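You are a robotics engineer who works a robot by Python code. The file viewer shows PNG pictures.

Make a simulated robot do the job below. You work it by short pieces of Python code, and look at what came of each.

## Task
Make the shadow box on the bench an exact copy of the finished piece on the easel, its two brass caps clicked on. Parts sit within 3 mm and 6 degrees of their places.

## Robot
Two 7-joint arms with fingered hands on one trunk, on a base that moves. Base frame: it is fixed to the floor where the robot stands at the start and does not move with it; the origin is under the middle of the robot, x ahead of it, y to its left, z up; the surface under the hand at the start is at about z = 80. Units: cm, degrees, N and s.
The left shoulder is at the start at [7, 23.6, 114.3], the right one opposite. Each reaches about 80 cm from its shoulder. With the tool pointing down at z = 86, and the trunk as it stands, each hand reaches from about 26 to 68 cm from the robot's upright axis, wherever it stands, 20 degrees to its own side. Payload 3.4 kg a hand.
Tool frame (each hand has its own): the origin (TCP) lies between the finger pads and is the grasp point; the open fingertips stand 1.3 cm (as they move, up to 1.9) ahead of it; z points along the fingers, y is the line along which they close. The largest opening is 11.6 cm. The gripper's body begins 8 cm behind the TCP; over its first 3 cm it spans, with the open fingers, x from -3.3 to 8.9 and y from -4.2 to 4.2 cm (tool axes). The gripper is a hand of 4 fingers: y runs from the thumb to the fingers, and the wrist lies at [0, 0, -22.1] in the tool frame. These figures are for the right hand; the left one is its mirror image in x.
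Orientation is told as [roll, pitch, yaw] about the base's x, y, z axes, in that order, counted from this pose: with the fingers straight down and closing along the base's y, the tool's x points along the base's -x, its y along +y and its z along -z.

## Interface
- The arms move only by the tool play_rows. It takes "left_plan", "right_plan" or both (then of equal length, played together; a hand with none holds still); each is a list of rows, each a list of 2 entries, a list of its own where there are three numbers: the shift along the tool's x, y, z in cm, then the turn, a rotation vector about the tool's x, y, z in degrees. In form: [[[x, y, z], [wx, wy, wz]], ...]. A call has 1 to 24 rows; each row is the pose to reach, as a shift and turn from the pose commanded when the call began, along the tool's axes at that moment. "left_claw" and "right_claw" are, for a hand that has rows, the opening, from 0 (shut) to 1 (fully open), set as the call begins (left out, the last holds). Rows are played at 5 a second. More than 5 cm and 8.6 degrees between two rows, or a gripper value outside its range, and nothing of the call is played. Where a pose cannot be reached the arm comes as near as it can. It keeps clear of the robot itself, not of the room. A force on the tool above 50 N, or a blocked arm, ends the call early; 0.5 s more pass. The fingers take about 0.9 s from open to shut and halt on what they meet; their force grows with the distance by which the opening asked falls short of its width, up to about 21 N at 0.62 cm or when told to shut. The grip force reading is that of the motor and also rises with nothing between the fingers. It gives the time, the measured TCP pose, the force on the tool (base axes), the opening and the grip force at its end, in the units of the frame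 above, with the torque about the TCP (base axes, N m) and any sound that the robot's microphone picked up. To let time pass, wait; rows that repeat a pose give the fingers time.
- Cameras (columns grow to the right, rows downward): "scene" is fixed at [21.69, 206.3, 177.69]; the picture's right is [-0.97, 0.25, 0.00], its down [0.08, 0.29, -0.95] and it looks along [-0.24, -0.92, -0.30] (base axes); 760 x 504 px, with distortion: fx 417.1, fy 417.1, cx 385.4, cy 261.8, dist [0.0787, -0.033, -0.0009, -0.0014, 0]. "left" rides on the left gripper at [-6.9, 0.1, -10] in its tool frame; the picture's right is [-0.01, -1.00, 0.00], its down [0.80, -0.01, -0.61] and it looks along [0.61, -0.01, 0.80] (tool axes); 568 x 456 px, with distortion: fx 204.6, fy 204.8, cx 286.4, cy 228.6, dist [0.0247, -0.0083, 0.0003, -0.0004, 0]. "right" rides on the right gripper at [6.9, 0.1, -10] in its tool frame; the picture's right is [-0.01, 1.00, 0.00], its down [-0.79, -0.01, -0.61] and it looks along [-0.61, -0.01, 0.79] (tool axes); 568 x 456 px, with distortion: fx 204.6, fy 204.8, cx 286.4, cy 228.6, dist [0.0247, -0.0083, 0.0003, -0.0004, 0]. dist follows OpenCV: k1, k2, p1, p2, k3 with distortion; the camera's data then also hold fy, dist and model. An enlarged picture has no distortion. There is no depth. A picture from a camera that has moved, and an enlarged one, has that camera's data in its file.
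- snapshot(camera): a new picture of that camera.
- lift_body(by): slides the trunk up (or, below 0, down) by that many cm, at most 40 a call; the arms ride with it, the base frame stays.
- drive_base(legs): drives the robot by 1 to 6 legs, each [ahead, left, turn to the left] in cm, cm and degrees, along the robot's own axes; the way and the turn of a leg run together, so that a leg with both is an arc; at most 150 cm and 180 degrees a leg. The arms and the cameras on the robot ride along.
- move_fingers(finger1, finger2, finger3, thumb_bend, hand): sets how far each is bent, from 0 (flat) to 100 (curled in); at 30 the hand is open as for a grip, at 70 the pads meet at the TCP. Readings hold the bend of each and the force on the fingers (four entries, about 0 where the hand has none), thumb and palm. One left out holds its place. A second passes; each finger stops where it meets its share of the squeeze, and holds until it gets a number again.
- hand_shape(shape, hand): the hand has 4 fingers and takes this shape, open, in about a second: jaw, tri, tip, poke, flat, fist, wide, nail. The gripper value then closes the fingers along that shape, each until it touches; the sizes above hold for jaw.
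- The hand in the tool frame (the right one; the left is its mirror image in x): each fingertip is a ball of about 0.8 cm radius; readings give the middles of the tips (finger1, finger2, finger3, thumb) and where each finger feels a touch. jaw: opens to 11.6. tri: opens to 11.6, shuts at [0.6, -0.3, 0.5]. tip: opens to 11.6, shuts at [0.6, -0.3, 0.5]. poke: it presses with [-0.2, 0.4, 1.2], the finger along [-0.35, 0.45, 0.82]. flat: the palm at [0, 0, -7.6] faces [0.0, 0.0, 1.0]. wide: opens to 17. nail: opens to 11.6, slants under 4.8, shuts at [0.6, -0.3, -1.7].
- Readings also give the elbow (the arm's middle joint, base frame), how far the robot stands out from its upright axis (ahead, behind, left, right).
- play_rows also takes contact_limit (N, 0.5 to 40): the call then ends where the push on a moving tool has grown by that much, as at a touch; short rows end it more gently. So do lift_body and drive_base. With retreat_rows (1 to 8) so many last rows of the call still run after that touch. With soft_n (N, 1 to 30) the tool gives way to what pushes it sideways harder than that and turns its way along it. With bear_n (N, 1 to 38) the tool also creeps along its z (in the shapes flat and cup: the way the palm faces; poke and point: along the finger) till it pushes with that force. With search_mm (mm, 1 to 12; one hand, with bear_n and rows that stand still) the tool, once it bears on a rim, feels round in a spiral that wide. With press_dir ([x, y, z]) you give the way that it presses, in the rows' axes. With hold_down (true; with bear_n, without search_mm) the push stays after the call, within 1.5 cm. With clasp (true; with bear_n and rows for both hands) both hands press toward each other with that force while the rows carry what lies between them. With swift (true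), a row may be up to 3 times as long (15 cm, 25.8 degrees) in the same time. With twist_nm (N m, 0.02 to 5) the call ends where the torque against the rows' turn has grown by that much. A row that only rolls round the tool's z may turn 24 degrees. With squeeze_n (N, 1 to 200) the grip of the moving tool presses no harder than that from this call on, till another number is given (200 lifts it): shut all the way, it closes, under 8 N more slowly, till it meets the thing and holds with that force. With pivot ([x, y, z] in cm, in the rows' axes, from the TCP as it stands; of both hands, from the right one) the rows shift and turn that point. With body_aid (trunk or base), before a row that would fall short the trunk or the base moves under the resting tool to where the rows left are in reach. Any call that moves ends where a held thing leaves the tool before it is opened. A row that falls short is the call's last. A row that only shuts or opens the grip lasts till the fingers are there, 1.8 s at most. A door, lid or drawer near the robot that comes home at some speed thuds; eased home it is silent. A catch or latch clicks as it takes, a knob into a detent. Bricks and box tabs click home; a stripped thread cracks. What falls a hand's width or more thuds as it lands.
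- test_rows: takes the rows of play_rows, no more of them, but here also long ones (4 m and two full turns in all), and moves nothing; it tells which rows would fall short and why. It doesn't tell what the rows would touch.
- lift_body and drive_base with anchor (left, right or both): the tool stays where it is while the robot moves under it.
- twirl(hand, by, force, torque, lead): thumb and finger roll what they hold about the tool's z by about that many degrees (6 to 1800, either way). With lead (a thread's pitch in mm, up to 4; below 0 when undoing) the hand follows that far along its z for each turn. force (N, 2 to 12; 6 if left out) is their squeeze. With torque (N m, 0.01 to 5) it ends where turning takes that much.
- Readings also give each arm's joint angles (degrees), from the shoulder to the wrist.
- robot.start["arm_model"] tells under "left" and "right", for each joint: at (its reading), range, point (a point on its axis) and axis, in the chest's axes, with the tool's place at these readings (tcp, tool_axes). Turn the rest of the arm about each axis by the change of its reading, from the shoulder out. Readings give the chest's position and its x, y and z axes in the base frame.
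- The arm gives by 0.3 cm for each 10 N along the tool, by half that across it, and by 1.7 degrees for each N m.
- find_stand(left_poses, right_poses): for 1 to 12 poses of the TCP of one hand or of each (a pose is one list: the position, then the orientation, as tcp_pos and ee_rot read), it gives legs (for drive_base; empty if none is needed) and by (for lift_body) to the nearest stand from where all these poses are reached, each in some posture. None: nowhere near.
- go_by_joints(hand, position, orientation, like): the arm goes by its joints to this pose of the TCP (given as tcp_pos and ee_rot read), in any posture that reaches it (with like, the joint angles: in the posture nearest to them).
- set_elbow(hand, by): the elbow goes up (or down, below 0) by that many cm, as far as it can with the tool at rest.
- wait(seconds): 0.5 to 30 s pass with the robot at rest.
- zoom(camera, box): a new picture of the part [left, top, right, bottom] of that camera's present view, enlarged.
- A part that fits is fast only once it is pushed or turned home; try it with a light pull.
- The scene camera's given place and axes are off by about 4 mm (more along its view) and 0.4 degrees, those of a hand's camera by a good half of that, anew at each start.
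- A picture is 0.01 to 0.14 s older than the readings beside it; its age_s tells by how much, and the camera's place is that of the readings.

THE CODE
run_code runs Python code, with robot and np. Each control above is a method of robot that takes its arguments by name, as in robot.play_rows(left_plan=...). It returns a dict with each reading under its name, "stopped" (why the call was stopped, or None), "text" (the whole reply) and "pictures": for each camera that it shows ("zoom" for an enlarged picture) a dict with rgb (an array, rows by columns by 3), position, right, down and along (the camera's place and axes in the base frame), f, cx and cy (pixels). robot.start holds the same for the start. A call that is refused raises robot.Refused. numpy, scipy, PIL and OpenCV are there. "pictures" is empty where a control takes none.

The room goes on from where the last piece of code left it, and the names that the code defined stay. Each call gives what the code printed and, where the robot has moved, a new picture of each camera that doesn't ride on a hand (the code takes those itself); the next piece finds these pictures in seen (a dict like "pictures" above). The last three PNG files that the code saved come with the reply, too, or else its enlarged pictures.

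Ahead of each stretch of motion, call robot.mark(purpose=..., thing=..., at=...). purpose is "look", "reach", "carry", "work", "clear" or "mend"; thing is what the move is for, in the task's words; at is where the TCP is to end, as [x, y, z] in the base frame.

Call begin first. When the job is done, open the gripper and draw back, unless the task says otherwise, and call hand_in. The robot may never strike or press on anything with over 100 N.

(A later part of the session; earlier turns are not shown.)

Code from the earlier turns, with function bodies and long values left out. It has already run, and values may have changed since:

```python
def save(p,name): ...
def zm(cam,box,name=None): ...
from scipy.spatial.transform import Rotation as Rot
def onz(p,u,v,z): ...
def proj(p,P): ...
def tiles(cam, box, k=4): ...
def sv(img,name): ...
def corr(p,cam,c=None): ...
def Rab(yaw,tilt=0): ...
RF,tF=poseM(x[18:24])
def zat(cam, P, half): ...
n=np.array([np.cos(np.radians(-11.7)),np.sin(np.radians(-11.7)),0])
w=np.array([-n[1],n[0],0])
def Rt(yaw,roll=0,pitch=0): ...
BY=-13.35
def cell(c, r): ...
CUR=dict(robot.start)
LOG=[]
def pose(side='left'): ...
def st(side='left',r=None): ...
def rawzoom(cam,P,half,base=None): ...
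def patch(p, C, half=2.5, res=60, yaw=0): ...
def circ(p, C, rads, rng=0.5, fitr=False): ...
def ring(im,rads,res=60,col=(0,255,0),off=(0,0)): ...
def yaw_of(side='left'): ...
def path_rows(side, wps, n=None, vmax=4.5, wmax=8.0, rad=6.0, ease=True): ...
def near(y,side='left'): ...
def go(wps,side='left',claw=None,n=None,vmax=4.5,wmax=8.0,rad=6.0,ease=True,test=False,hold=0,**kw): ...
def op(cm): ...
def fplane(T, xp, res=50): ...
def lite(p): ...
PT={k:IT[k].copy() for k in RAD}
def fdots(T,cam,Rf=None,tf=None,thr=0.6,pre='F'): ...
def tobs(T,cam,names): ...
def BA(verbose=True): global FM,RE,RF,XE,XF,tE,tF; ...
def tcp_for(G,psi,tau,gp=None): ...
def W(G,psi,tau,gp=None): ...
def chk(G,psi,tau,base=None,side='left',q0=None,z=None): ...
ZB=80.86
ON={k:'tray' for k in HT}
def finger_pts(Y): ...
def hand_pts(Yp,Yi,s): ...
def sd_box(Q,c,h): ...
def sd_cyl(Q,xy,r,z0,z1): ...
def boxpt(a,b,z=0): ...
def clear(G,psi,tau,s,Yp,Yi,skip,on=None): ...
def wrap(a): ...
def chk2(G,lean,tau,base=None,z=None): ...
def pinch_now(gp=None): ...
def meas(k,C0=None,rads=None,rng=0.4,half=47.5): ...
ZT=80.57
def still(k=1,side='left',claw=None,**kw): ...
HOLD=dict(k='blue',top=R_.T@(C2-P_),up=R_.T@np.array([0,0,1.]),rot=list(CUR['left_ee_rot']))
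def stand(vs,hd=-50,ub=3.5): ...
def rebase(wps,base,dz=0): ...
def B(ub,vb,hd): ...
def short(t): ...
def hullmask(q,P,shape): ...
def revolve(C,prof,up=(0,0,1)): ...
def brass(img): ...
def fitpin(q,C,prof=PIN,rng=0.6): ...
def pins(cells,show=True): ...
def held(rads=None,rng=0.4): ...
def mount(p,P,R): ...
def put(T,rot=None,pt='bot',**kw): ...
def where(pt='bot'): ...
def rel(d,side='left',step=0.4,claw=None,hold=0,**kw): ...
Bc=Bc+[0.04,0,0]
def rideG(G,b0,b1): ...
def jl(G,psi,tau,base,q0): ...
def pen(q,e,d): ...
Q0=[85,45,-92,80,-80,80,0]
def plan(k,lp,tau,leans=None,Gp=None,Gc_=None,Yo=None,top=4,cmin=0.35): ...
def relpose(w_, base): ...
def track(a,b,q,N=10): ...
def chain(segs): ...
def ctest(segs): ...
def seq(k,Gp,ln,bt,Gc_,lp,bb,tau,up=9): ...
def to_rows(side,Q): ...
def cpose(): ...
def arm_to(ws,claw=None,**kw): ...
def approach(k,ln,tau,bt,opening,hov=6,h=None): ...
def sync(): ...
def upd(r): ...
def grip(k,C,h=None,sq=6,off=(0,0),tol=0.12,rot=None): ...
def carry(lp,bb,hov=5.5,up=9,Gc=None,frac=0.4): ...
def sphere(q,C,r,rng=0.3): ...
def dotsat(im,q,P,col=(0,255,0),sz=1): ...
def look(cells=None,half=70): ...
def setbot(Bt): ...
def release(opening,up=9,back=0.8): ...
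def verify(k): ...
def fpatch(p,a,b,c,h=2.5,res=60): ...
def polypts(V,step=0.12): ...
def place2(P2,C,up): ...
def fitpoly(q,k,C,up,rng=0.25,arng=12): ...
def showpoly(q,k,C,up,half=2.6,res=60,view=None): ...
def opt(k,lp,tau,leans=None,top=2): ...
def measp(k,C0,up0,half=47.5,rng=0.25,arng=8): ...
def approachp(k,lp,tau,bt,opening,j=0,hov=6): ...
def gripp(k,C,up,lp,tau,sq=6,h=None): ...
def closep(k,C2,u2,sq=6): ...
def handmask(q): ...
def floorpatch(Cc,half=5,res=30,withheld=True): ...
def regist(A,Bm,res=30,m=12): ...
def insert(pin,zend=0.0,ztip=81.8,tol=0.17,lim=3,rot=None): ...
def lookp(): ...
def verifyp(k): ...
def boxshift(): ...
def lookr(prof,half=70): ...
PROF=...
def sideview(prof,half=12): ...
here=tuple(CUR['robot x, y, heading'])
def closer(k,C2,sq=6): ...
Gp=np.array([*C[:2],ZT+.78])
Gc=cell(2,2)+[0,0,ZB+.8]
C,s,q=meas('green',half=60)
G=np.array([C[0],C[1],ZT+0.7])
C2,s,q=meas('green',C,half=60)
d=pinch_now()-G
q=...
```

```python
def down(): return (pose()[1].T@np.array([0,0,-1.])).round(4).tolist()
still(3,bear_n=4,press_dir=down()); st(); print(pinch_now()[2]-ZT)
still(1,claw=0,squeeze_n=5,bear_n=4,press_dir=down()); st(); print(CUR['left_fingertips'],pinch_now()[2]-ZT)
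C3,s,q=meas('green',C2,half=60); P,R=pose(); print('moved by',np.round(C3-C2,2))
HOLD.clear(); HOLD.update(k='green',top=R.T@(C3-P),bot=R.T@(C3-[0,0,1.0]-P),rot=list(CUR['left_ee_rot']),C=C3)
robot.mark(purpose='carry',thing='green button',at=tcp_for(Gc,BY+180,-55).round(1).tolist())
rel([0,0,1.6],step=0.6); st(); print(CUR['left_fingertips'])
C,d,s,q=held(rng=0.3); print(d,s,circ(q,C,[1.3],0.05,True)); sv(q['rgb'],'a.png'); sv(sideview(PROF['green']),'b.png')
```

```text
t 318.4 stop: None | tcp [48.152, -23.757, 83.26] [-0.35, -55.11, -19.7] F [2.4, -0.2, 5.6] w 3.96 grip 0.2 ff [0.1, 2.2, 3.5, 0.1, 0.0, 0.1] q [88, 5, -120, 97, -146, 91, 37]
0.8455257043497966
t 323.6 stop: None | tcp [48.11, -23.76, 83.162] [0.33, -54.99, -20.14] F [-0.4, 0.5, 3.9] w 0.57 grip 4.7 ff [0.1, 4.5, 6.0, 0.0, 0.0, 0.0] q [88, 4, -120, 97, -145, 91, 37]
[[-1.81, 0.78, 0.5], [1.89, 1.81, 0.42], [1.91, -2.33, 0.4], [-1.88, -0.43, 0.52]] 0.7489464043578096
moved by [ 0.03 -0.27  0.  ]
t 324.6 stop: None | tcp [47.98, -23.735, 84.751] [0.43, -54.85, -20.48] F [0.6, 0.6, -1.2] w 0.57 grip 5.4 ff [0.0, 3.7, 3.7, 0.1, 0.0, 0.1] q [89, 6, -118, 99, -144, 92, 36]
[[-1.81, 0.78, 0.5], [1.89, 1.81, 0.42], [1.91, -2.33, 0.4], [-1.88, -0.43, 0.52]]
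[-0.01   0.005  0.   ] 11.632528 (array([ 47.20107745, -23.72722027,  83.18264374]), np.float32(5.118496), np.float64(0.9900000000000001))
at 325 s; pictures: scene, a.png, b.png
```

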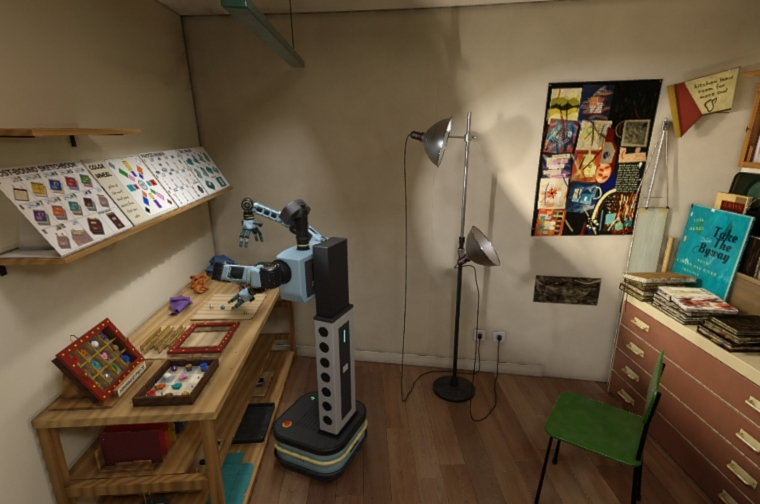

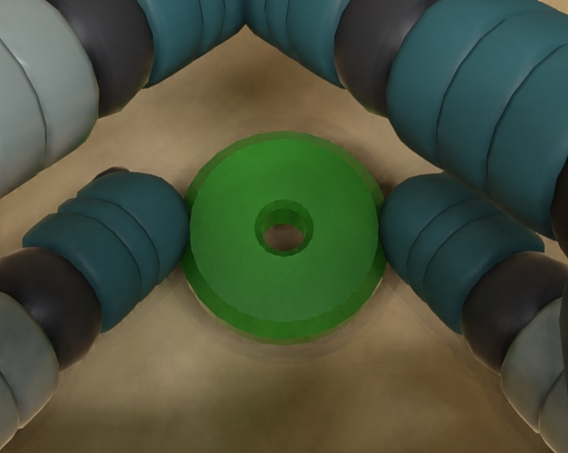

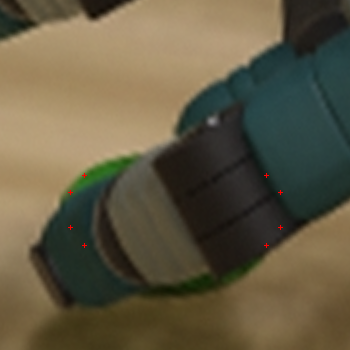

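```python
for lp in (0,5,10): print(lp,clear(cell(2,2)+Rt(lp+BY+180)@np.array([0,.26,0])+[0,0,ZB+.85],lp+BY+180,-55,1,2.65,2.65,'green'))
ok=carry(5,B(4,32,-30),hov=4.6,up=6.0)
if ok: pin=lookr([(1.5,.78)],half=100)
```

```text
0 (0.38, 'wall')
5 (0.27, 'wall')
10 (0.19, 'wall')
NOT MOVED left hand would fall short: row 7, 8, 9, 14, 18, 19, 20, 21, 22, 23, 24 (row 7: joint 5 at its end (1 is at the shoulder); short by 1.5 cm and 7.0 degrees; another postur [(0, [96, 6, -118, 101, -138, 90, 35]), (0, [101, 6, -118, 103, -134, 89, 35]), (-177, [129, 51, -147, 79, -164, -115, -74]), (0, [129, 53, -147, 80, -164, -115, -76]), (0, [124, 50, -147, 78, -164, -112, -81])]
at 325 s; pictures: scene
```

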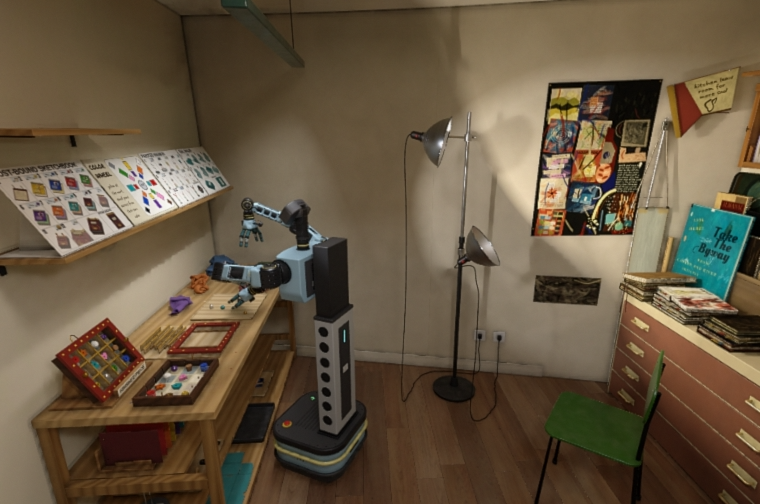

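```python
def chain(segs):
    cur=CUR['robot x, y, heading']; e=CUR['left_ee_rot']; a=relpose((*CUR['left_tcp_pos'],e[2],e[0],e[1]),cur); q=np.array(CUR['left_joint angles']); out=[]; info=[]
    for base,w_ in segs:
        b=relpose(w_,base); best=None; d=wrap(b[3]-a[3])
        for dd in ([d] if abs(d)<50 else [d,d-360*np.sign(d)]):
            bb=b.copy(); bb[3]=a[3]+dd; Q=track(a,bb,q,max(2,int(abs(dd)/25)+2)); c=max(0,np.abs(Q[:,6]).max()-165)*10+abs(dd)*0.1+max(0,5-Q[:,5].min())*10
            if best is None or c<best[0]: best=(c,bb,Q)
        info.append((round(best[1][3]-a[3]),np.round(best[2][-1]).astype(int).tolist())); a=best[1]; q=best[2][-1]; out.append(a)
    Rz=Rot.from_euler('z',cur[2],degrees=True).as_matrix()
    return [(*(Rz@p[:3]+[cur[0],cur[1],0]),p[3]+cur[2],p[4],p[5]) for p in out],info
ok=carry(0,B(4,32,-30),hov=4.6,up=6.0)
if ok: pin=lookr([(1.5,.78)],half=100)
```

```text
t 327.4 stop: None | tcp [49.487, -9.019, 90.267] [-0.69, -54.92, 51.27] F [-0.2, 0.6, -0.8] w 0.55 grip 5.3 ff [0.0, 3.3, 3.3, 0.1, 0.0, 0.0] q [105, 0, -127, 85, -83, 110, 76]
[10.95, 30.42, -30.3] None
t 333.9 stop: None | tcp [55.285, 43.163, 88.017] [-0.41, -54.93, 166.78] F [-0.2, 1.0, 0.1] w 0.02 grip 5.1 ff [0.0, 0.0, 0.0, 0.0, 0.0, 0.0] q [103, 58, -132, 85, -48, 106, 124]
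(1, 2) [-0.2  -0.27] 0.16 | (2, 2) [-0.14 -0.01] 0.94 | 
shift in hand [0.34 0.11 0.  ] 7.3 pin offset [-0.14 -0.01  0.  ]
at 334 s; pictures: scene, a.png
```

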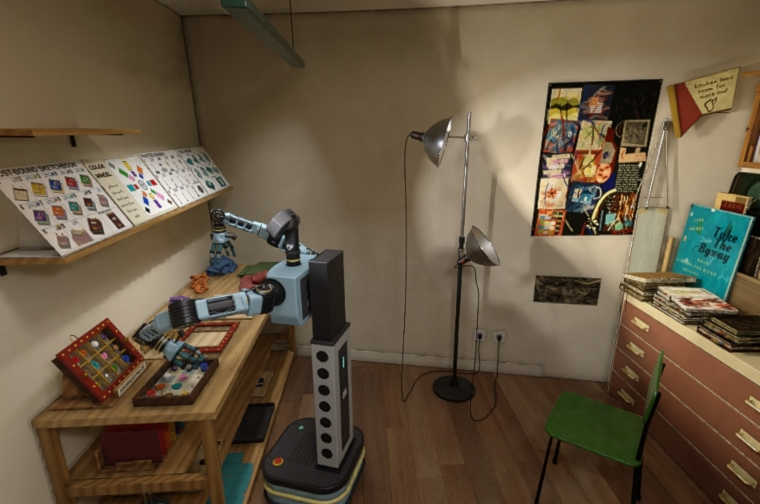

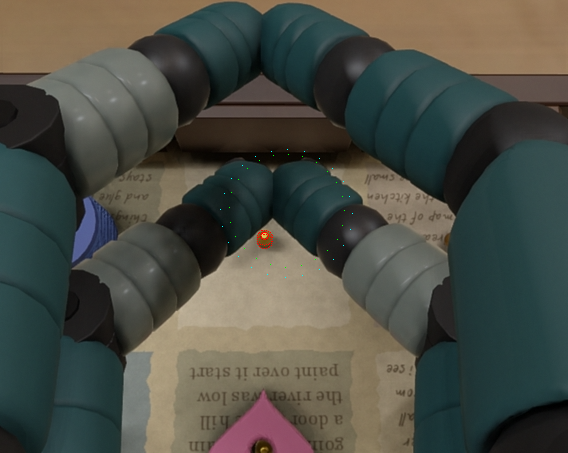

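```python
for lg in LOG[-3:]:
    print(lg['t'],lg['left_tcp_pos'],lg['left_finger forces'],lg['left_fingertips'],[l for l in lg['text'].split('\n') if l.split(':')[0] not in lg])
p=zm('scene',[120,280,280,410]); save(p,'a.png')
save(robot.snapshot(camera='left')['pictures']['left'],'l.png'); save(robot.snapshot(camera='right')['pictures']['right'],'r.png')
```

```text
327.4 [49.38, -9.03, 90.25] [0.0, 3.3, 3.3, 0.1, 0.0, 0.0] [[-1.81, 0.78, 0.5], [1.89, 1.81, 0.42], [1.92, -2.29, 0.44], [-1.88, -0.43, 0.52]] []
329.6 [56.7, 21.1, 90.43] [0.1, 3.1, 3.3, 0.1, 0.1, 0.0] [[-1.81, 0.78, 0.5], [1.89, 1.81, 0.42], [1.92, -2.29, 0.44], [-1.88, -0.43, 0.52]] []
333.9 [55.19, 43.13, 88.13] [0.0, 0.0, 0.0, 0.0, 0.0, 0.0] [[-1.91, 0.68, 0.5], [1.91, 0.47, 0.4], [2.0, -0.7, 0.42], [-1.93, -0.47, 0.43]] []
at 334 s; pictures: a.png, l.png, r.png
```

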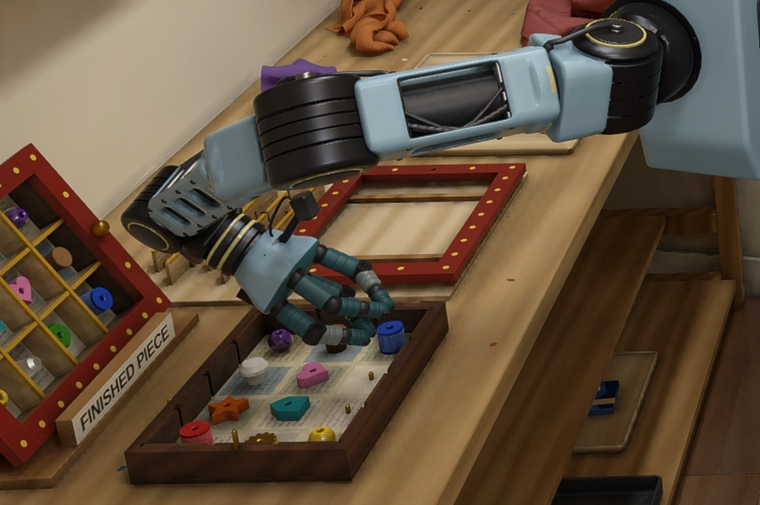

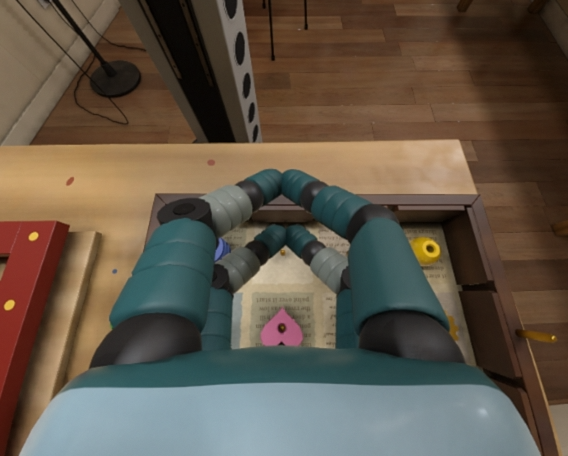

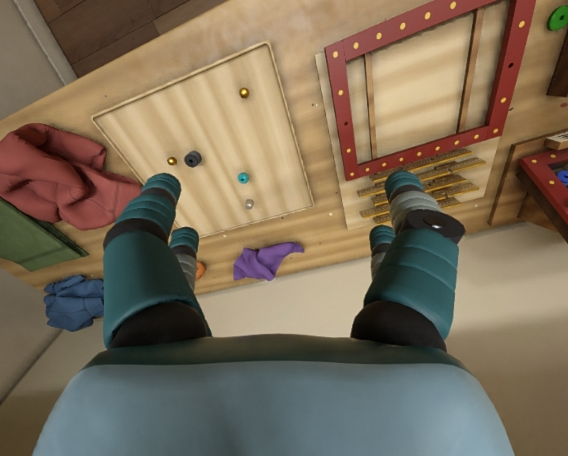

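```python
R1=corr(robot.snapshot(camera='right')['pictures']['right'],'right'); Cg=onz(R1,558,17,81.2); print(Cg,Cg@n,Cg@w)
q=zat('right',Cg,35); sv(q['rgb'],'a.png')
ZBENCH=80.23
Cg,s,sc=circ(q,[Cg[0],Cg[1],ZBENCH+1.0],[.39,1.3],0.6,True); print(Cg,s,sc,(Cg-Bc)@Rab(BY))
sv(patch([corr(p,'right') for p in tiles('right',[450,0,568,110],5)],[Cg[0],Cg[1],81],7,40,BY),'b.png')
```

```text
[57.62359077 28.6818772  81.2       ] 50.61001421264148 39.77128052637832
[58.01859077 29.2718772  81.23      ] 8.908851 1.0 [15.86168749 -0.99587365 81.23      ]
at 334 s; pictures: a.png, b.png
```

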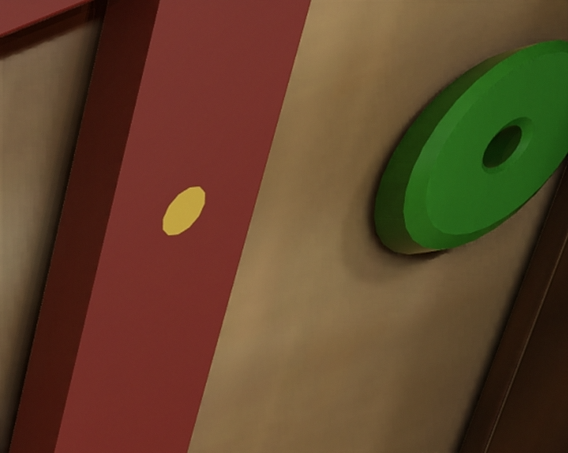

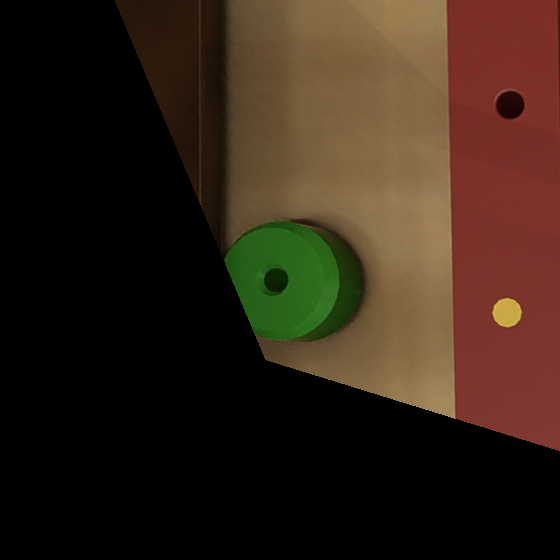

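```python
ON['green']='bench'; PT['green']=Cg.copy()
print('in frame coordinates',(Cg-tF)@RF)
def finger_pts2(Y,Z):
    b=np.array([2.7,-8.2]); t=np.array([Y,Z]); L1,L2=4.92,4.77; d=np.linalg.norm(t-b); e=(t-b)/d
    a=(L1*L1-L2*L2+d*d)/(2*d); h=np.sqrt(max(L1*L1-a*a,0)); k=b+e*a+np.array([e[1],-e[0]])*h
    return np.array([(*(t+(k-t)*s),0.8+0.15*s) for s in np.linspace(0,1,10)]+[(*(k+(b-k)*s),1.15) for s in np.linspace(0,1,5)])
_fp=finger_pts
def finger_pts(Y): return _fp(Y) if Y<7 else finger_pts2(Y,-1.4)
ON2={k:v for k,v in ON.items() if k!='green'}
Gg=np.array([Cg[0],Cg[1],ZBENCH+0.72])
for tau in (45,50,55):
    print(tau,[(lp,clear(Gg,lp+BY+180,-tau,1,2.75,9.3,'green',ON2)) for lp in (270,285,300)], clear(cell(2,2)+[0,0,ZB+.85],BY+180,-tau,1,2.6,9.3,'green',ON2))
here=tuple(CUR['robot x, y, heading']); Gc=cell(2,2)+[0,0,ZB+.8]
print(ctest([(here,W(pinch_now()+[0,0,2],166.65,-55)),(here,W(Gg+[0,0,8],285+BY+180,-52)),(here,W(Gg,285+BY+180,-52)),(here,W(Gg+[0,0,7],285+BY+180,-52)),(here,W(Gc+[0,0,6],BY+180,-52)),(here,W(Gc,BY+180,-52))]))
sv(np.zeros((8,8,3),np.uint8),'a.png')
```

```text
in frame coordinates [-20.06974434  -3.99307152  -1.60395506]
45 [(270, (0.81, 'wall')), (285, (0.28, 'wall')), (300, (0.13, 'frame'))] (0.57, 'blue')
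50 [(270, (0.93, 'frame')), (285, (0.35, 'frame')), (300, (-0.21, 'frame'))] (0.65, 'blue')
55 [(270, (0.47, 'frame')), (285, (0.0, 'frame')), (300, (-0.56, 'frame'))] (0.71, 'blue')
('every row is in reach', [(0, [98, 61, -121, 86, -51, 111, 128]), (-75, [102, 19, -123, 84, -74, 115, 90]), (0, [91, 15, -126, 77, -79, 108, 89]), (0, [100, 19, -123, 84, -75, 114, 90]), (75, [95, 64, -116, 88, -54, 110, 130]), (0, [84, 60, -112, 82, -58, 105, 126])])
at 334 s; pictures: scene, a.png
```

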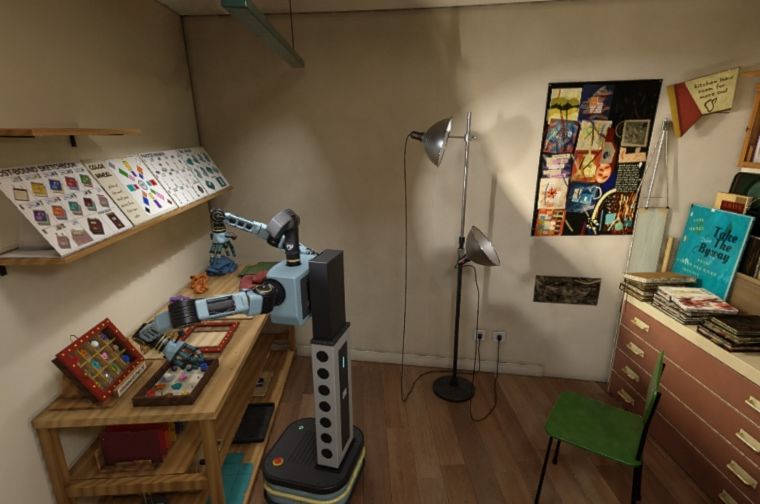

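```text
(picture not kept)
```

```python
psi=271+BY+180
robot.mark(purpose='mend',thing='green button',at=tcp_for(Gg,psi,-54).round(1).tolist())
r=arm_to([W(pinch_now()+[0,-2,2],160,-55),W(Gg+[0,0,8],psi+8,-54),W(Gg+[0,0,6],psi,-54)],claw=op(3.9),rad=3); st()
r=upd(robot.move_fingers(finger1=5,thumb_bend=5,hand='left')); st(); print(CUR['left_fingertips'],CUR['left_bend'])
C,s,q=meas('green',Cg,rng=0.6,half=70); print(np.round(C,2),s,(C-Bc)@Rab(BY)); sv(q['rgb'],'a.png'); save(robot.snapshot(camera='left')['pictures']['left'],'l.png')
```

```text
t 337.7 stop: None | tcp [58.273, 29.883, 88.763] [0.3, -53.62, 77.66] F [0.7, -0.3, 0.5] w 3.89 grip 0.0 ff [0.1, 0.0, 0.0, 0.0, 0.1, 0.1] q [105, 15, -130, 92, -79, 108, 85]
t 339.0 stop: None | tcp [58.28, 29.897, 88.764] [0.33, -53.63, 77.65] F [0.8, 0.1, 0.2] w 7.87 grip 0.1 ff [0.1, 0.0, 0.1, 0.0, 0.0, 0.0] q [105, 15, -130, 92, -79, 108, 85]
[[-1.87, 3.96, 0.48], [1.88, 2.79, 0.55], [1.88, -2.7, 0.56], [-1.89, -5.25, 0.42]] [48.0, 57.0, 57.0, 41.0]
[58.26 29.63 81.23] 12.281445 [15.45484527 -0.84061771 81.23      ]
at 339 s; pictures: scene, a.png, l.png
```

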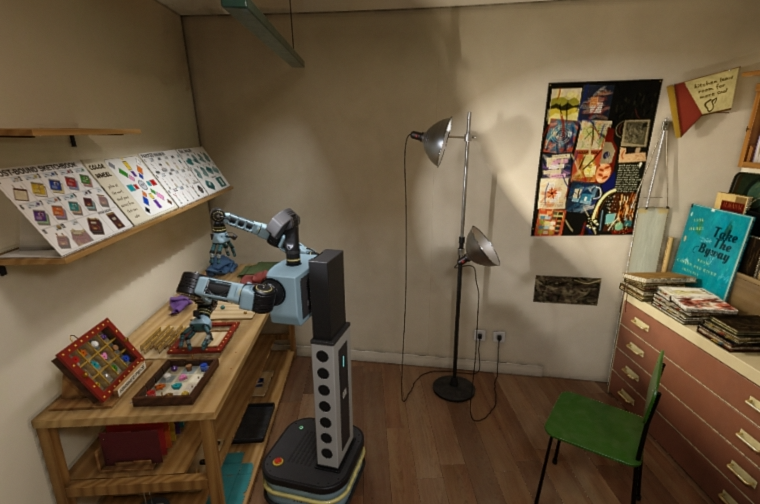

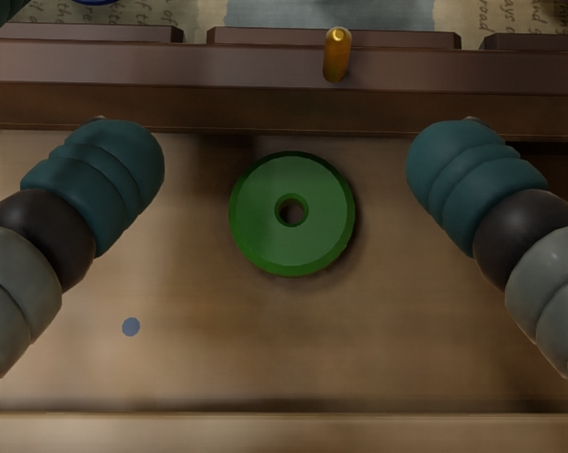

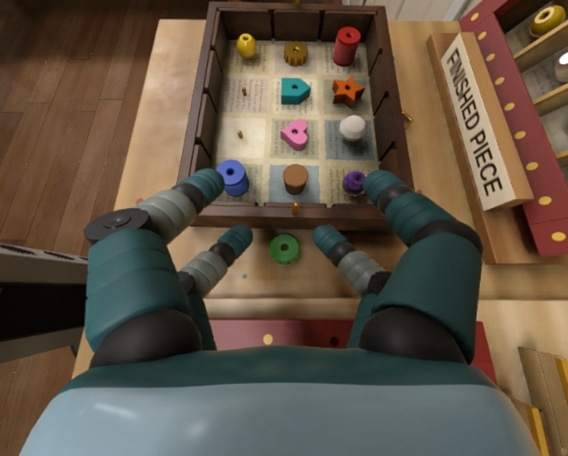

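```python
PT['green']=C.copy(); Cg=C.copy()
r=upd(robot.wait(seconds=1.0)); print(CUR['left_fingertips'],CUR['left_bend'],CUR['left_width'])
sv(np.zeros((8,8,3),np.uint8),'a.png')
```

```text
[[-1.85, 5.02, 0.35], [1.88, 2.79, 0.55], [1.88, -2.7, 0.56], [-1.85, -6.91, -0.03]] [40.0, 57.0, 57.0, 35.0] 10.55
at 340 s; pictures: scene, a.png
```

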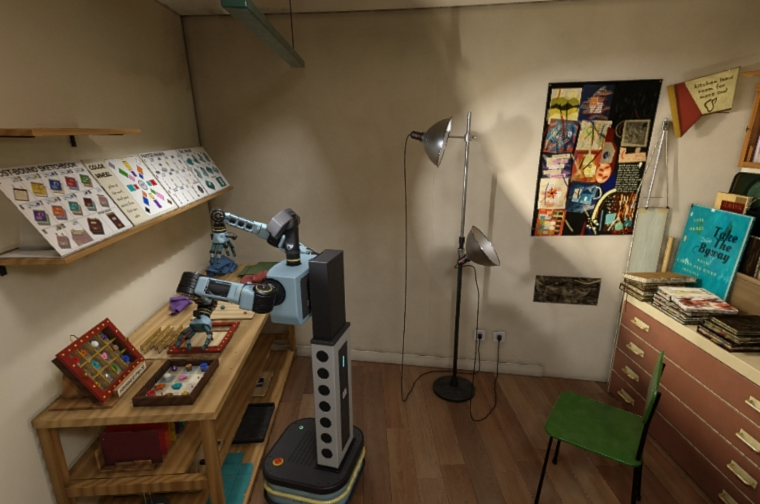

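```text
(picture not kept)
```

```python
r=upd(robot.wait(seconds=4.5)); print(CUR['left_fingertips'],CUR['left_bend'],CUR['left_width'],CUR['left_finger forces'])
h0=zat('scene',np.array(CUR['left_tcp_pos'])+[0,0,2],34); sv(h0['rgb'],'a.png')
```

```text
[[-1.83, 7.23, -0.05], [1.88, 2.79, 0.55], [1.88, -2.7, 0.56], [-1.89, -8.86, -0.71]] [24.0, 57.0, 57.0, 1.0] 14.43 [0.0, 0.1, 0.0, 0.0, 0.0, 0.0]
at 345 s; pictures: scene, a.png
```

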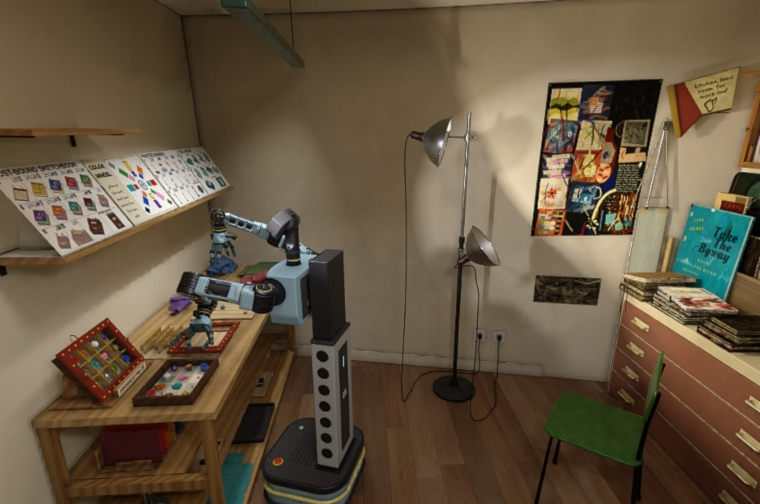

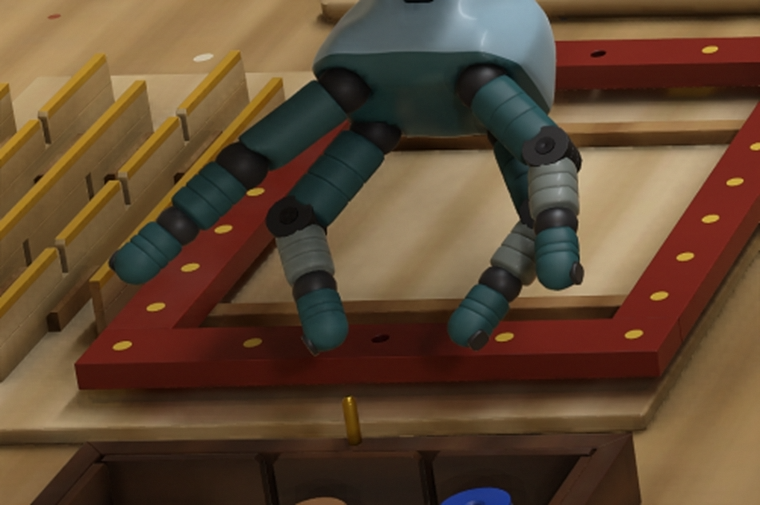

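```python
r=upd(robot.wait(seconds=5)); print(CUR['left_fingertips'],CUR['left_bend'])
def hand_pts_real():
    out=[]
    for t in CUR['left_fingertips']:
        F=finger_pts2(abs(t[1]),t[2]); out.append(np.c_[np.full(len(F),np.sign(t[0])*1.9),F[:,0]*np.sign(t[1]),F[:,1],F[:,2]])
    out=[out[1],out[2],out[0],out[3]]
    out.append(np.array([(a,b,-9,1.2) for a in (-2.3,0,2.3) for b in (-3.2,0,3.2)]+[(-8.2,0,-11,2.2),(3.8,0,-12.5,2.0),(0,0,-15,4),(0,0,-22,6)]))
    return np.vstack(out)
_hp=hand_pts
def hand_pts(Yp,Yi,s): return hand_pts_real() if Yp is None else _hp(Yp,Yi,s)
Gg=np.array([Cg[0],Cg[1],ZBENCH+0.68])
for tau in (50,54,58): print(tau,clear(Gg,270+BY+180,-tau,1,None,None,'green',ON2),clear(cell(2,2)+[0,0,ZB+.8],BY+180,-tau,1,None,None,'green',ON2))
sv(np.zeros((8,8,3),np.uint8),'a.png')
```

```text
[[-1.83, 7.23, -0.05], [1.88, 2.79, 0.55], [1.88, -2.7, 0.56], [-1.91, -8.84, -0.86]] [24.0, 57.0, 57.0, 5.0]
50 (-0.5, 'wall') (0.55, 'blue')
54 (-0.27, 'wall') (0.59, 'blue')
58 (-0.01, 'wall') (0.52, 'cork')
at 350 s; pictures: scene, a.png
```

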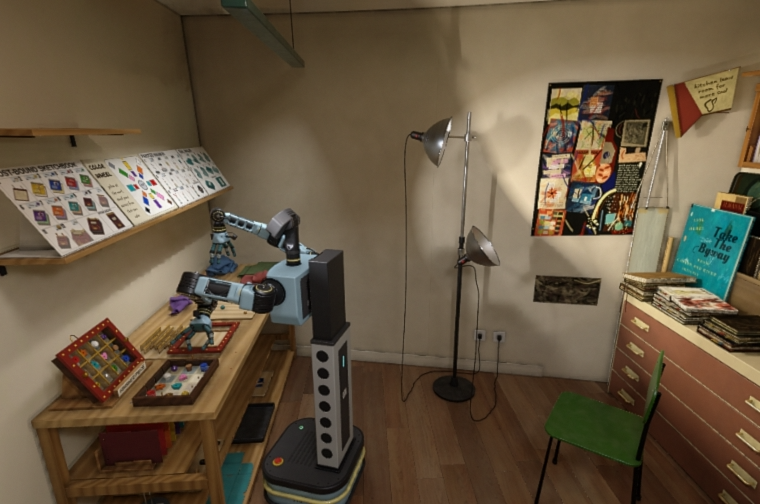

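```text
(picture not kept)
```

```python
still(1,squeeze_n=200); r=upd(robot.move_fingers(finger1=0,hand='left')); print(CUR['left_fingertips'],CUR['left_bend']); st()
for tau in (52,55,58): print(tau,[(lp,clear(Gg,lp+BY+180,-tau,1,None,None,'green',ON2)) for lp in (264,267,270,273,276)])
sv(np.zeros((8,8,3),np.uint8),'a.png')
```

```text
[[-1.84, 9.08, -0.97], [1.88, 2.79, 0.55], [1.88, -2.7, 0.56], [-1.91, -8.84, -0.86]] [2.0, 57.0, 57.0, 5.0]
t 351.2 stop: None | tcp [58.28, 29.896, 88.764] [0.33, -53.63, 77.65] F [-0.1, -0.1, -0.4] w 16.44 grip 0.1 ff [0.0, 0.0, 0.0, 0.0, 0.0, 0.1] q [105, 15, -130, 92, -79, 108, 85]
52 [(264, (0.11, 'wall')), (267, (0.23, 'wall')), (270, (0.41, 'wall')), (273, (0.13, 'wall')), (276, (0.04, 'wall'))]
55 [(264, (0.19, 'wall')), (267, (0.38, 'wall')), (270, (0.6, 'wall')), (273, (0.29, 'wall')), (276, (0.12, 'wall'))]
58 [(264, (0.16, 'frame')), (267, (0.31, 'frame')), (270, (0.41, 'frame')), (273, (0.4, 'frame')), (276, (0.22, 'wall'))]
at 351 s; pictures: scene, a.png
```

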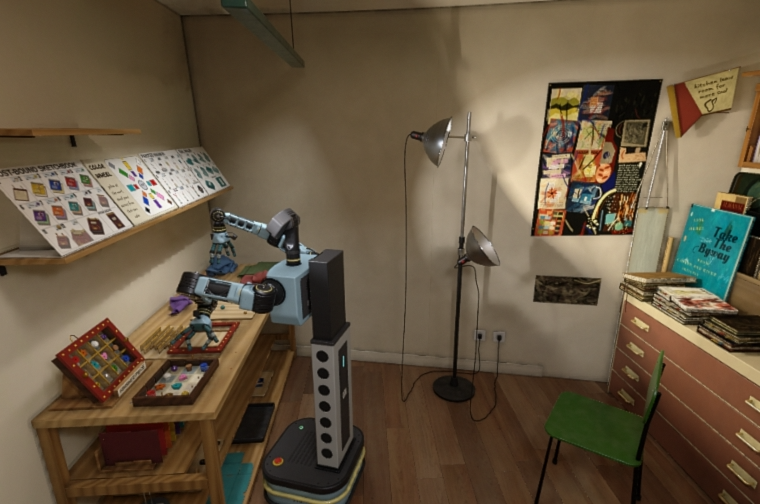

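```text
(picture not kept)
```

```python
psi=270+BY+180
go([W([Cg[0],Cg[1],ZBENCH+2.2],near(psi),-56)],vmax=2.0,contact_limit=3); st()
C,s,q=meas('green',Cg,half=60); print(np.round(C-Cg,2),np.round(pinch_now()-C,2))
go([W([C[0],C[1],ZBENCH+0.55],near(psi),-56)],vmax=0.6,contact_limit=3); st()
C2,s,q=meas('green',C,half=60); print('pinch error',np.round(pinch_now()-C2,2),pinch_now()[2]-ZBENCH); sv(q['rgb'],'a.png')
```

```text
t 353.6 stop: None | tcp [58.398, 30.297, 84.22] [-0.0, -56.16, 76.66] F [-0.7, -0.1, 0.1] w 16.57 grip 0.1 ff [0.0, 0.0, 0.0, 0.0, 0.0, 0.0] q [98, 12, -133, 87, -82, 106, 85]
[-0.02  0.01  0.  ] [0.01 0.03 1.13]
t 355.4 stop: None | tcp [58.482, 30.424, 82.79] [-0.11, -56.16, 76.71] F [0.2, 0.3, -0.1] w 16.71 grip 0.1 ff [0.0, 0.0, 0.0, 0.0, 0.0, 0.0] q [96, 11, -134, 85, -83, 105, 85]
pinch error [ 0.07  0.03 -0.3 ] 0.7034304964265914
at 355 s; pictures: scene, a.png
```

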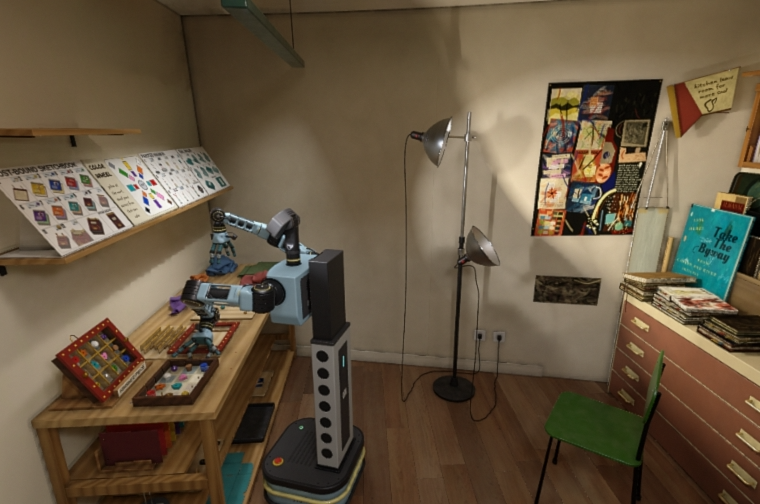

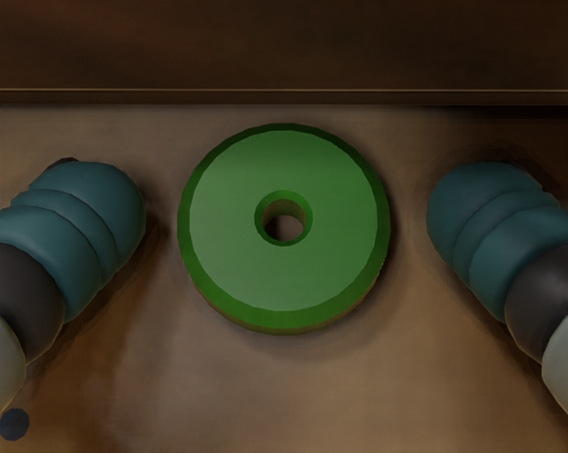

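```python
still(5,bear_n=8,press_dir=down(),hold_down=True,squeeze_n=12); st(); print(pinch_now()[2]-ZBENCH,CUR['left_fingertips'])
r=upd(robot.move_fingers(finger2=70,finger3=70,hand='left')); st(); print(pinch_now()[2]-ZBENCH,CUR['left_fingertips'],CUR['left_bend'])
q=zat('left',C2,60); sv(q['rgb'],'a.png')
```

```text
t 356.7 stop: None | tcp [58.457, 30.334, 82.649] [-0.15, -56.28, 76.68] F [-0.2, 1.6, 8.7] w 16.71 grip 4.6 ff [0.0, 4.7, 4.3, 0.1, 0.1, 0.0] q [96, 10, -134, 84, -83, 105, 85]
0.5610888020086122 [[-1.84, 9.31, -1.21], [1.91, 2.77, 0.4], [1.93, -2.7, 0.37], [-1.91, -8.84, -0.86]]
t 357.6 stop: None | tcp [58.517, 30.192, 82.585] [-0.22, -56.22, 76.79] F [-0.8, -0.1, 9.4] w 16.82 grip 5.1 ff [0.0, 5.4, 4.9, 0.0, 0.0, 0.0] q [96, 10, -134, 84, -83, 105, 85]
0.49775994805737866 [[-1.9, 9.49, -1.38], [1.91, 2.79, 0.52], [1.9, -2.67, 0.64], [-1.91, -8.84, -0.86]] [0.0, 56.0, 57.0, 5.0]
at 358 s; pictures: scene, a.png
```

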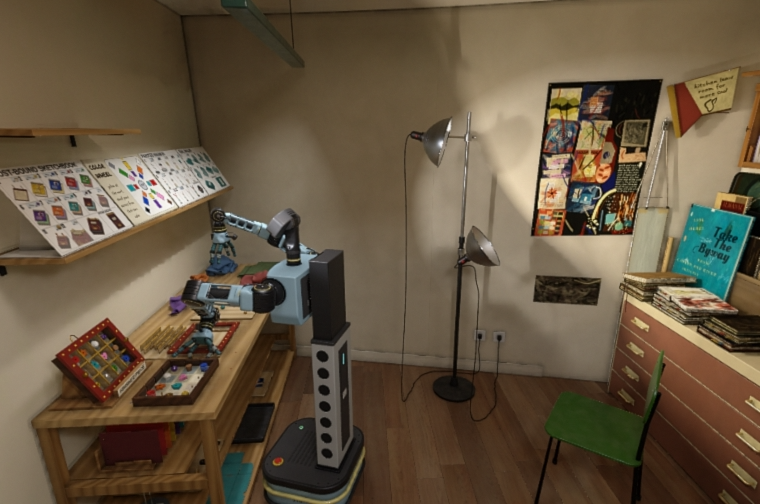

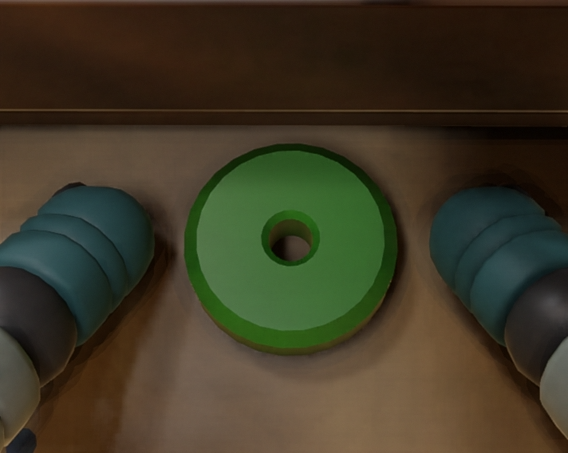

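```python
still(2,bear_n=6,press_dir=down(),hold_down=True,squeeze_n=18); st(); print(pinch_now()[2]-ZBENCH,CUR['left_fingertips'])
r=upd(robot.move_fingers(finger2=70,finger3=70,hand='left')); st(); print(pinch_now()[2]-ZBENCH,CUR['left_fingertips'],CUR['left_bend'])
q=zat('left',C2,60); sv(q['rgb'],'a.png')
```

```text
t 358.2 stop: None | tcp [58.489, 30.191, 82.595] [-0.23, -56.22, 76.8] F [0.3, 0.4, 6.7] w 16.82 grip 3.4 ff [0.0, 3.3, 3.7, 0.0, 0.1, 0.0] q [96, 10, -134, 84, -83, 105, 85]
0.5077601385969785 [[-1.9, 9.49, -1.38], [1.89, 2.69, 0.67], [1.9, -2.67, 0.64], [-1.91, -8.84, -0.86]]
t 359.1 stop: None | tcp [58.466, 30.192, 82.713] [-0.34, -56.19, 76.82] F [0.1, 0.2, 6.4] w 16.82 grip 4.0 ff [0.0, 3.1, 3.7, 0.0, 0.0, 0.1] q [96, 10, -134, 84, -83, 105, 85]
0.6260985850282736 [[-1.9, 9.49, -1.38], [1.93, 2.42, 0.65], [1.89, -2.43, 0.69], [-1.91, -8.84, -0.86]] [0.0, 58.0, 58.0, 5.0]
at 359 s; pictures: scene, a.png
```

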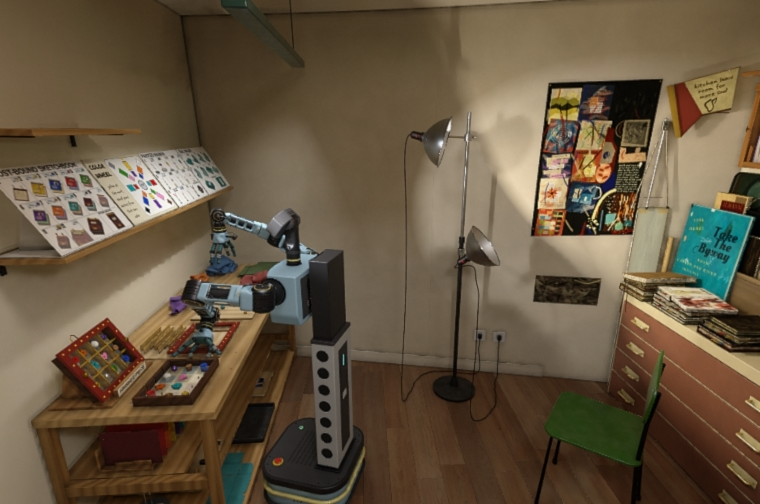

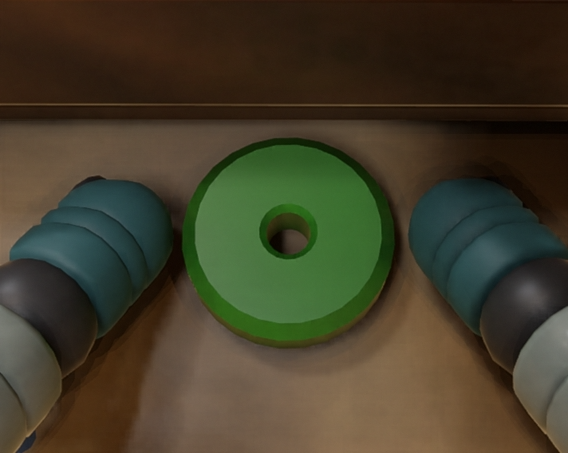

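```python
for i in range(3):
    r=upd(robot.wait(seconds=1.0)); st(); print(round(pinch_now()[2]-ZBENCH,2),CUR['left_fingertips'][1:3],CUR['left_bend'])
    if abs(CUR['left_fingertips'][1][1]-CUR['left_fingertips'][2][1])<4.25: break
q=zat('left',C2,60); sv(q['rgb'],'a.png')
```

```text
t 360.1 stop: None | tcp [58.464, 30.194, 82.713] [-0.26, -56.19, 76.79] F [-0.2, -0.3, 5.6] w 16.82 grip 3.5 ff [0.1, 2.8, 3.8, 0.1, 0.1, 0.1] q [96, 10, -134, 84, -83, 105, 85]
0.63 [[1.89, 2.4, 0.57], [1.83, -2.48, 0.73]] [0.0, 58.0, 58.0, 5.0]
t 361.1 stop: None | tcp [58.464, 30.194, 82.713] [-0.26, -56.19, 76.79] F [0.4, -0.1, 6.7] w 16.82 grip 2.7 ff [0.1, 2.9, 3.9, 0.0, 0.1, 0.0] q [96, 10, -134, 84, -83, 105, 85]
0.63 [[1.89, 2.4, 0.57], [1.83, -2.48, 0.73]] [0.0, 58.0, 58.0, 5.0]
t 362.1 stop: None | tcp [58.464, 30.204, 82.713] [-0.26, -56.19, 76.79] F [0.1, -0.6, 6.4] w 16.82 grip 3.8 ff [0.1, 2.8, 3.8, 0.0, 0.0, 0.0] q [96, 10, -134, 84, -83, 105, 85]
0.63 [[1.89, 2.4, 0.57], [1.83, -2.48, 0.73]] [0.0, 58.0, 58.0, 5.0]
at 362 s; pictures: scene, a.png
```

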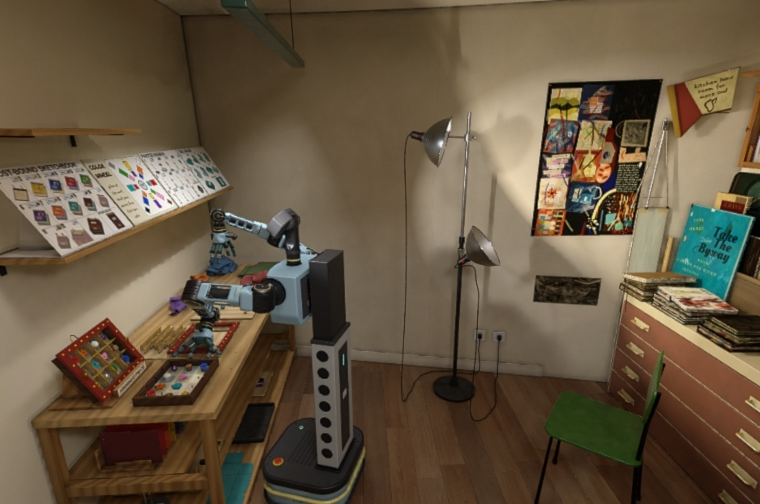

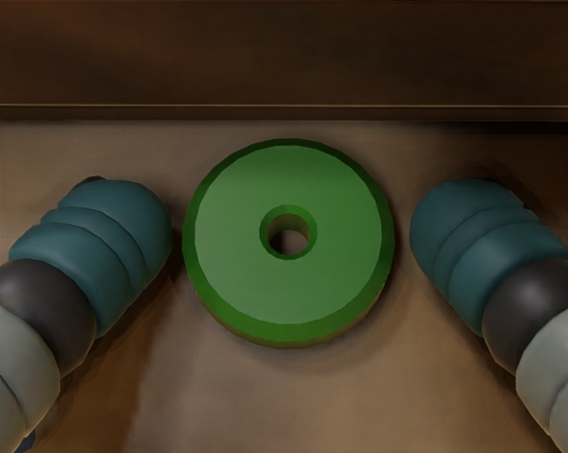

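```python
still(3,bear_n=2,press_dir=down(),hold_down=True,squeeze_n=200); st(); print(round(pinch_now()[2]-ZBENCH,2),CUR['left_fingertips'][1:3])
r=upd(robot.move_fingers(finger2=70,finger3=70,hand='left')); st(); print(round(pinch_now()[2]-ZBENCH,2),CUR['left_fingertips'][1:3],CUR['left_bend'])
q=zat('left',C2,60); sv(q['rgb'],'a.png')
```

```text
t 363.4 stop: None | tcp [58.7, 30.26, 82.774] [-0.24, -56.21, 76.81] F [-0.9, -0.8, 1.9] w 16.54 grip 1.5 ff [0.1, 0.9, 2.0, 0.0, 0.0, 0.1] q [96, 11, -134, 85, -83, 105, 85]
0.69 [[1.87, 2.14, 0.67], [1.87, -2.45, 0.79]]
t 364.4 stop: None | tcp [58.504, 30.074, 82.766] [-0.13, -56.23, 76.66] F [-0.8, 0.6, 5.5] w 16.39 grip 6.9 ff [0.0, 7.7, 5.5, 0.0, 0.0, 0.1] q [96, 11, -134, 84, -83, 105, 85]
0.68 [[1.98, 1.95, 0.63], [1.9, -2.23, 0.7]] [2.0, 61.0, 60.0, 5.0]
at 364 s; pictures: scene, a.png
```

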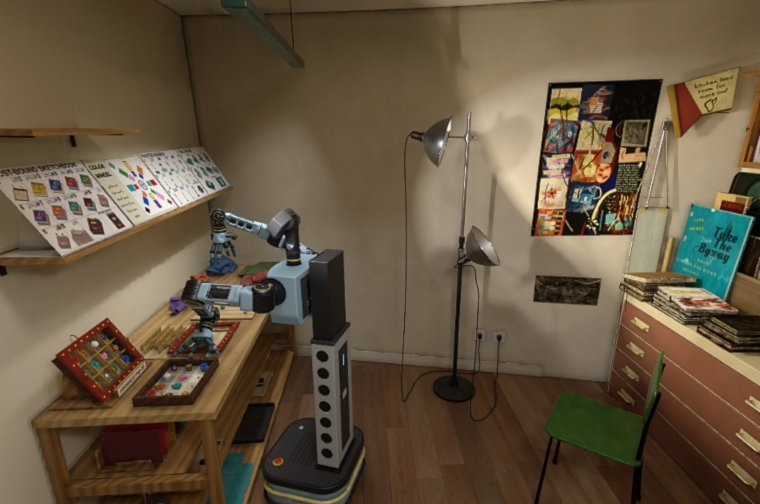

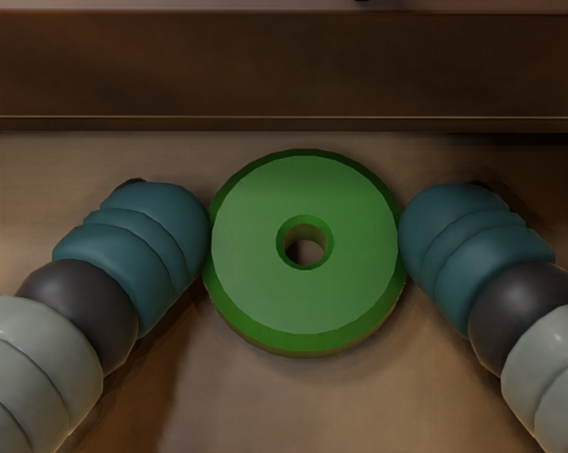

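```python
still(7,bear_n=14,press_dir=down()); st(); print(round(pinch_now()[2]-ZBENCH,2),CUR['left_fingertips'][1:3])
C3,s,q=meas('green',C2,half=60); P,R=pose(); zt=ZBENCH-0.1+1.0; C3=onz(q,*proj(q,C3),zt)
HOLD.clear(); HOLD.update(k='green',top=R.T@(C3-P),bot=R.T@(C3-[0,0,1.0]-P),rot=list(CUR['left_ee_rot']),C=C3)
rel([0,0,1.0],step=0.35,squeeze_n=14); st(); print(CUR['left_fingertips'][1:3])
def fast():
    q=corr(rawzoom('left',where('top'),40),'left'); g=q['rgb'].astype(float); m=(g[...,1]>1.35*g[...,2])&(g[...,1]>1.25*g[...,0]); ys,xs=np.nonzero(m)
    return q,(int(m.sum()),round(xs.mean(),1),round(ys.mean(),1),int(ys.max()-ys.min()))
for i in range(3):
    q,f=fast(); print(f); r=upd(robot.wait(seconds=2.0)); print(CUR['t'],CUR['left_finger forces'][1:3],CUR['left_fingertips'][1:3],CUR['left_wrist_force'])
q,f=fast(); print(f); sv(q['rgb'],'a.png')
```

```text
t 365.5 stop: stopped in row 3 (left hand): the held thing left the tool; the commanded pose is now the measured one | tcp [58.533, 30.083, 82.774] [-0.02, -56.21, 76.53] F [-1.2, -0.1, 2.9] w 16.57 grip 4.7 ff [0.1, 5.5, 4.3, 0.1, 0.0, 0.0] q [96, 11, -133, 84, -83, 105, 85]
0.69 [[1.98, 1.95, 0.63], [1.9, -2.23, 0.7]]
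t 366.7 stop: None | tcp [58.411, 30.15, 83.768] [-0.01, -56.13, 76.63] F [0.1, 0.3, 0.0] w 16.78 grip 3.8 ff [0.0, 3.8, 3.9, 0.0, 0.0, 0.1] q [97, 11, -133, 86, -82, 105, 85]
[[1.98, 1.95, 0.63], [1.9, -2.23, 0.7]]
(72091, np.float64(280.2), np.float64(241.1), 303)
368.7 [3.7, 3.8] [[1.98, 1.95, 0.63], [1.9, -2.23, 0.7]] [-0.3, -0.1, -0.6]
(72197, np.float64(280.0), np.float64(241.1), 303)
370.7 [3.9, 3.8] [[1.98, 1.95, 0.63], [1.9, -2.23, 0.7]] [-0.2, 0.4, 0.3]
(72064, np.float64(280.2), np.float64(241.1), 303)
372.7 [3.7, 3.8] [[1.98, 1.95, 0.63], [1.9, -2.23, 0.7]] [-0.4, 0.4, -0.4]
(72114, np.float64(280.1), np.float64(241.1), 303)
at 373 s; pictures: scene, a.png
```

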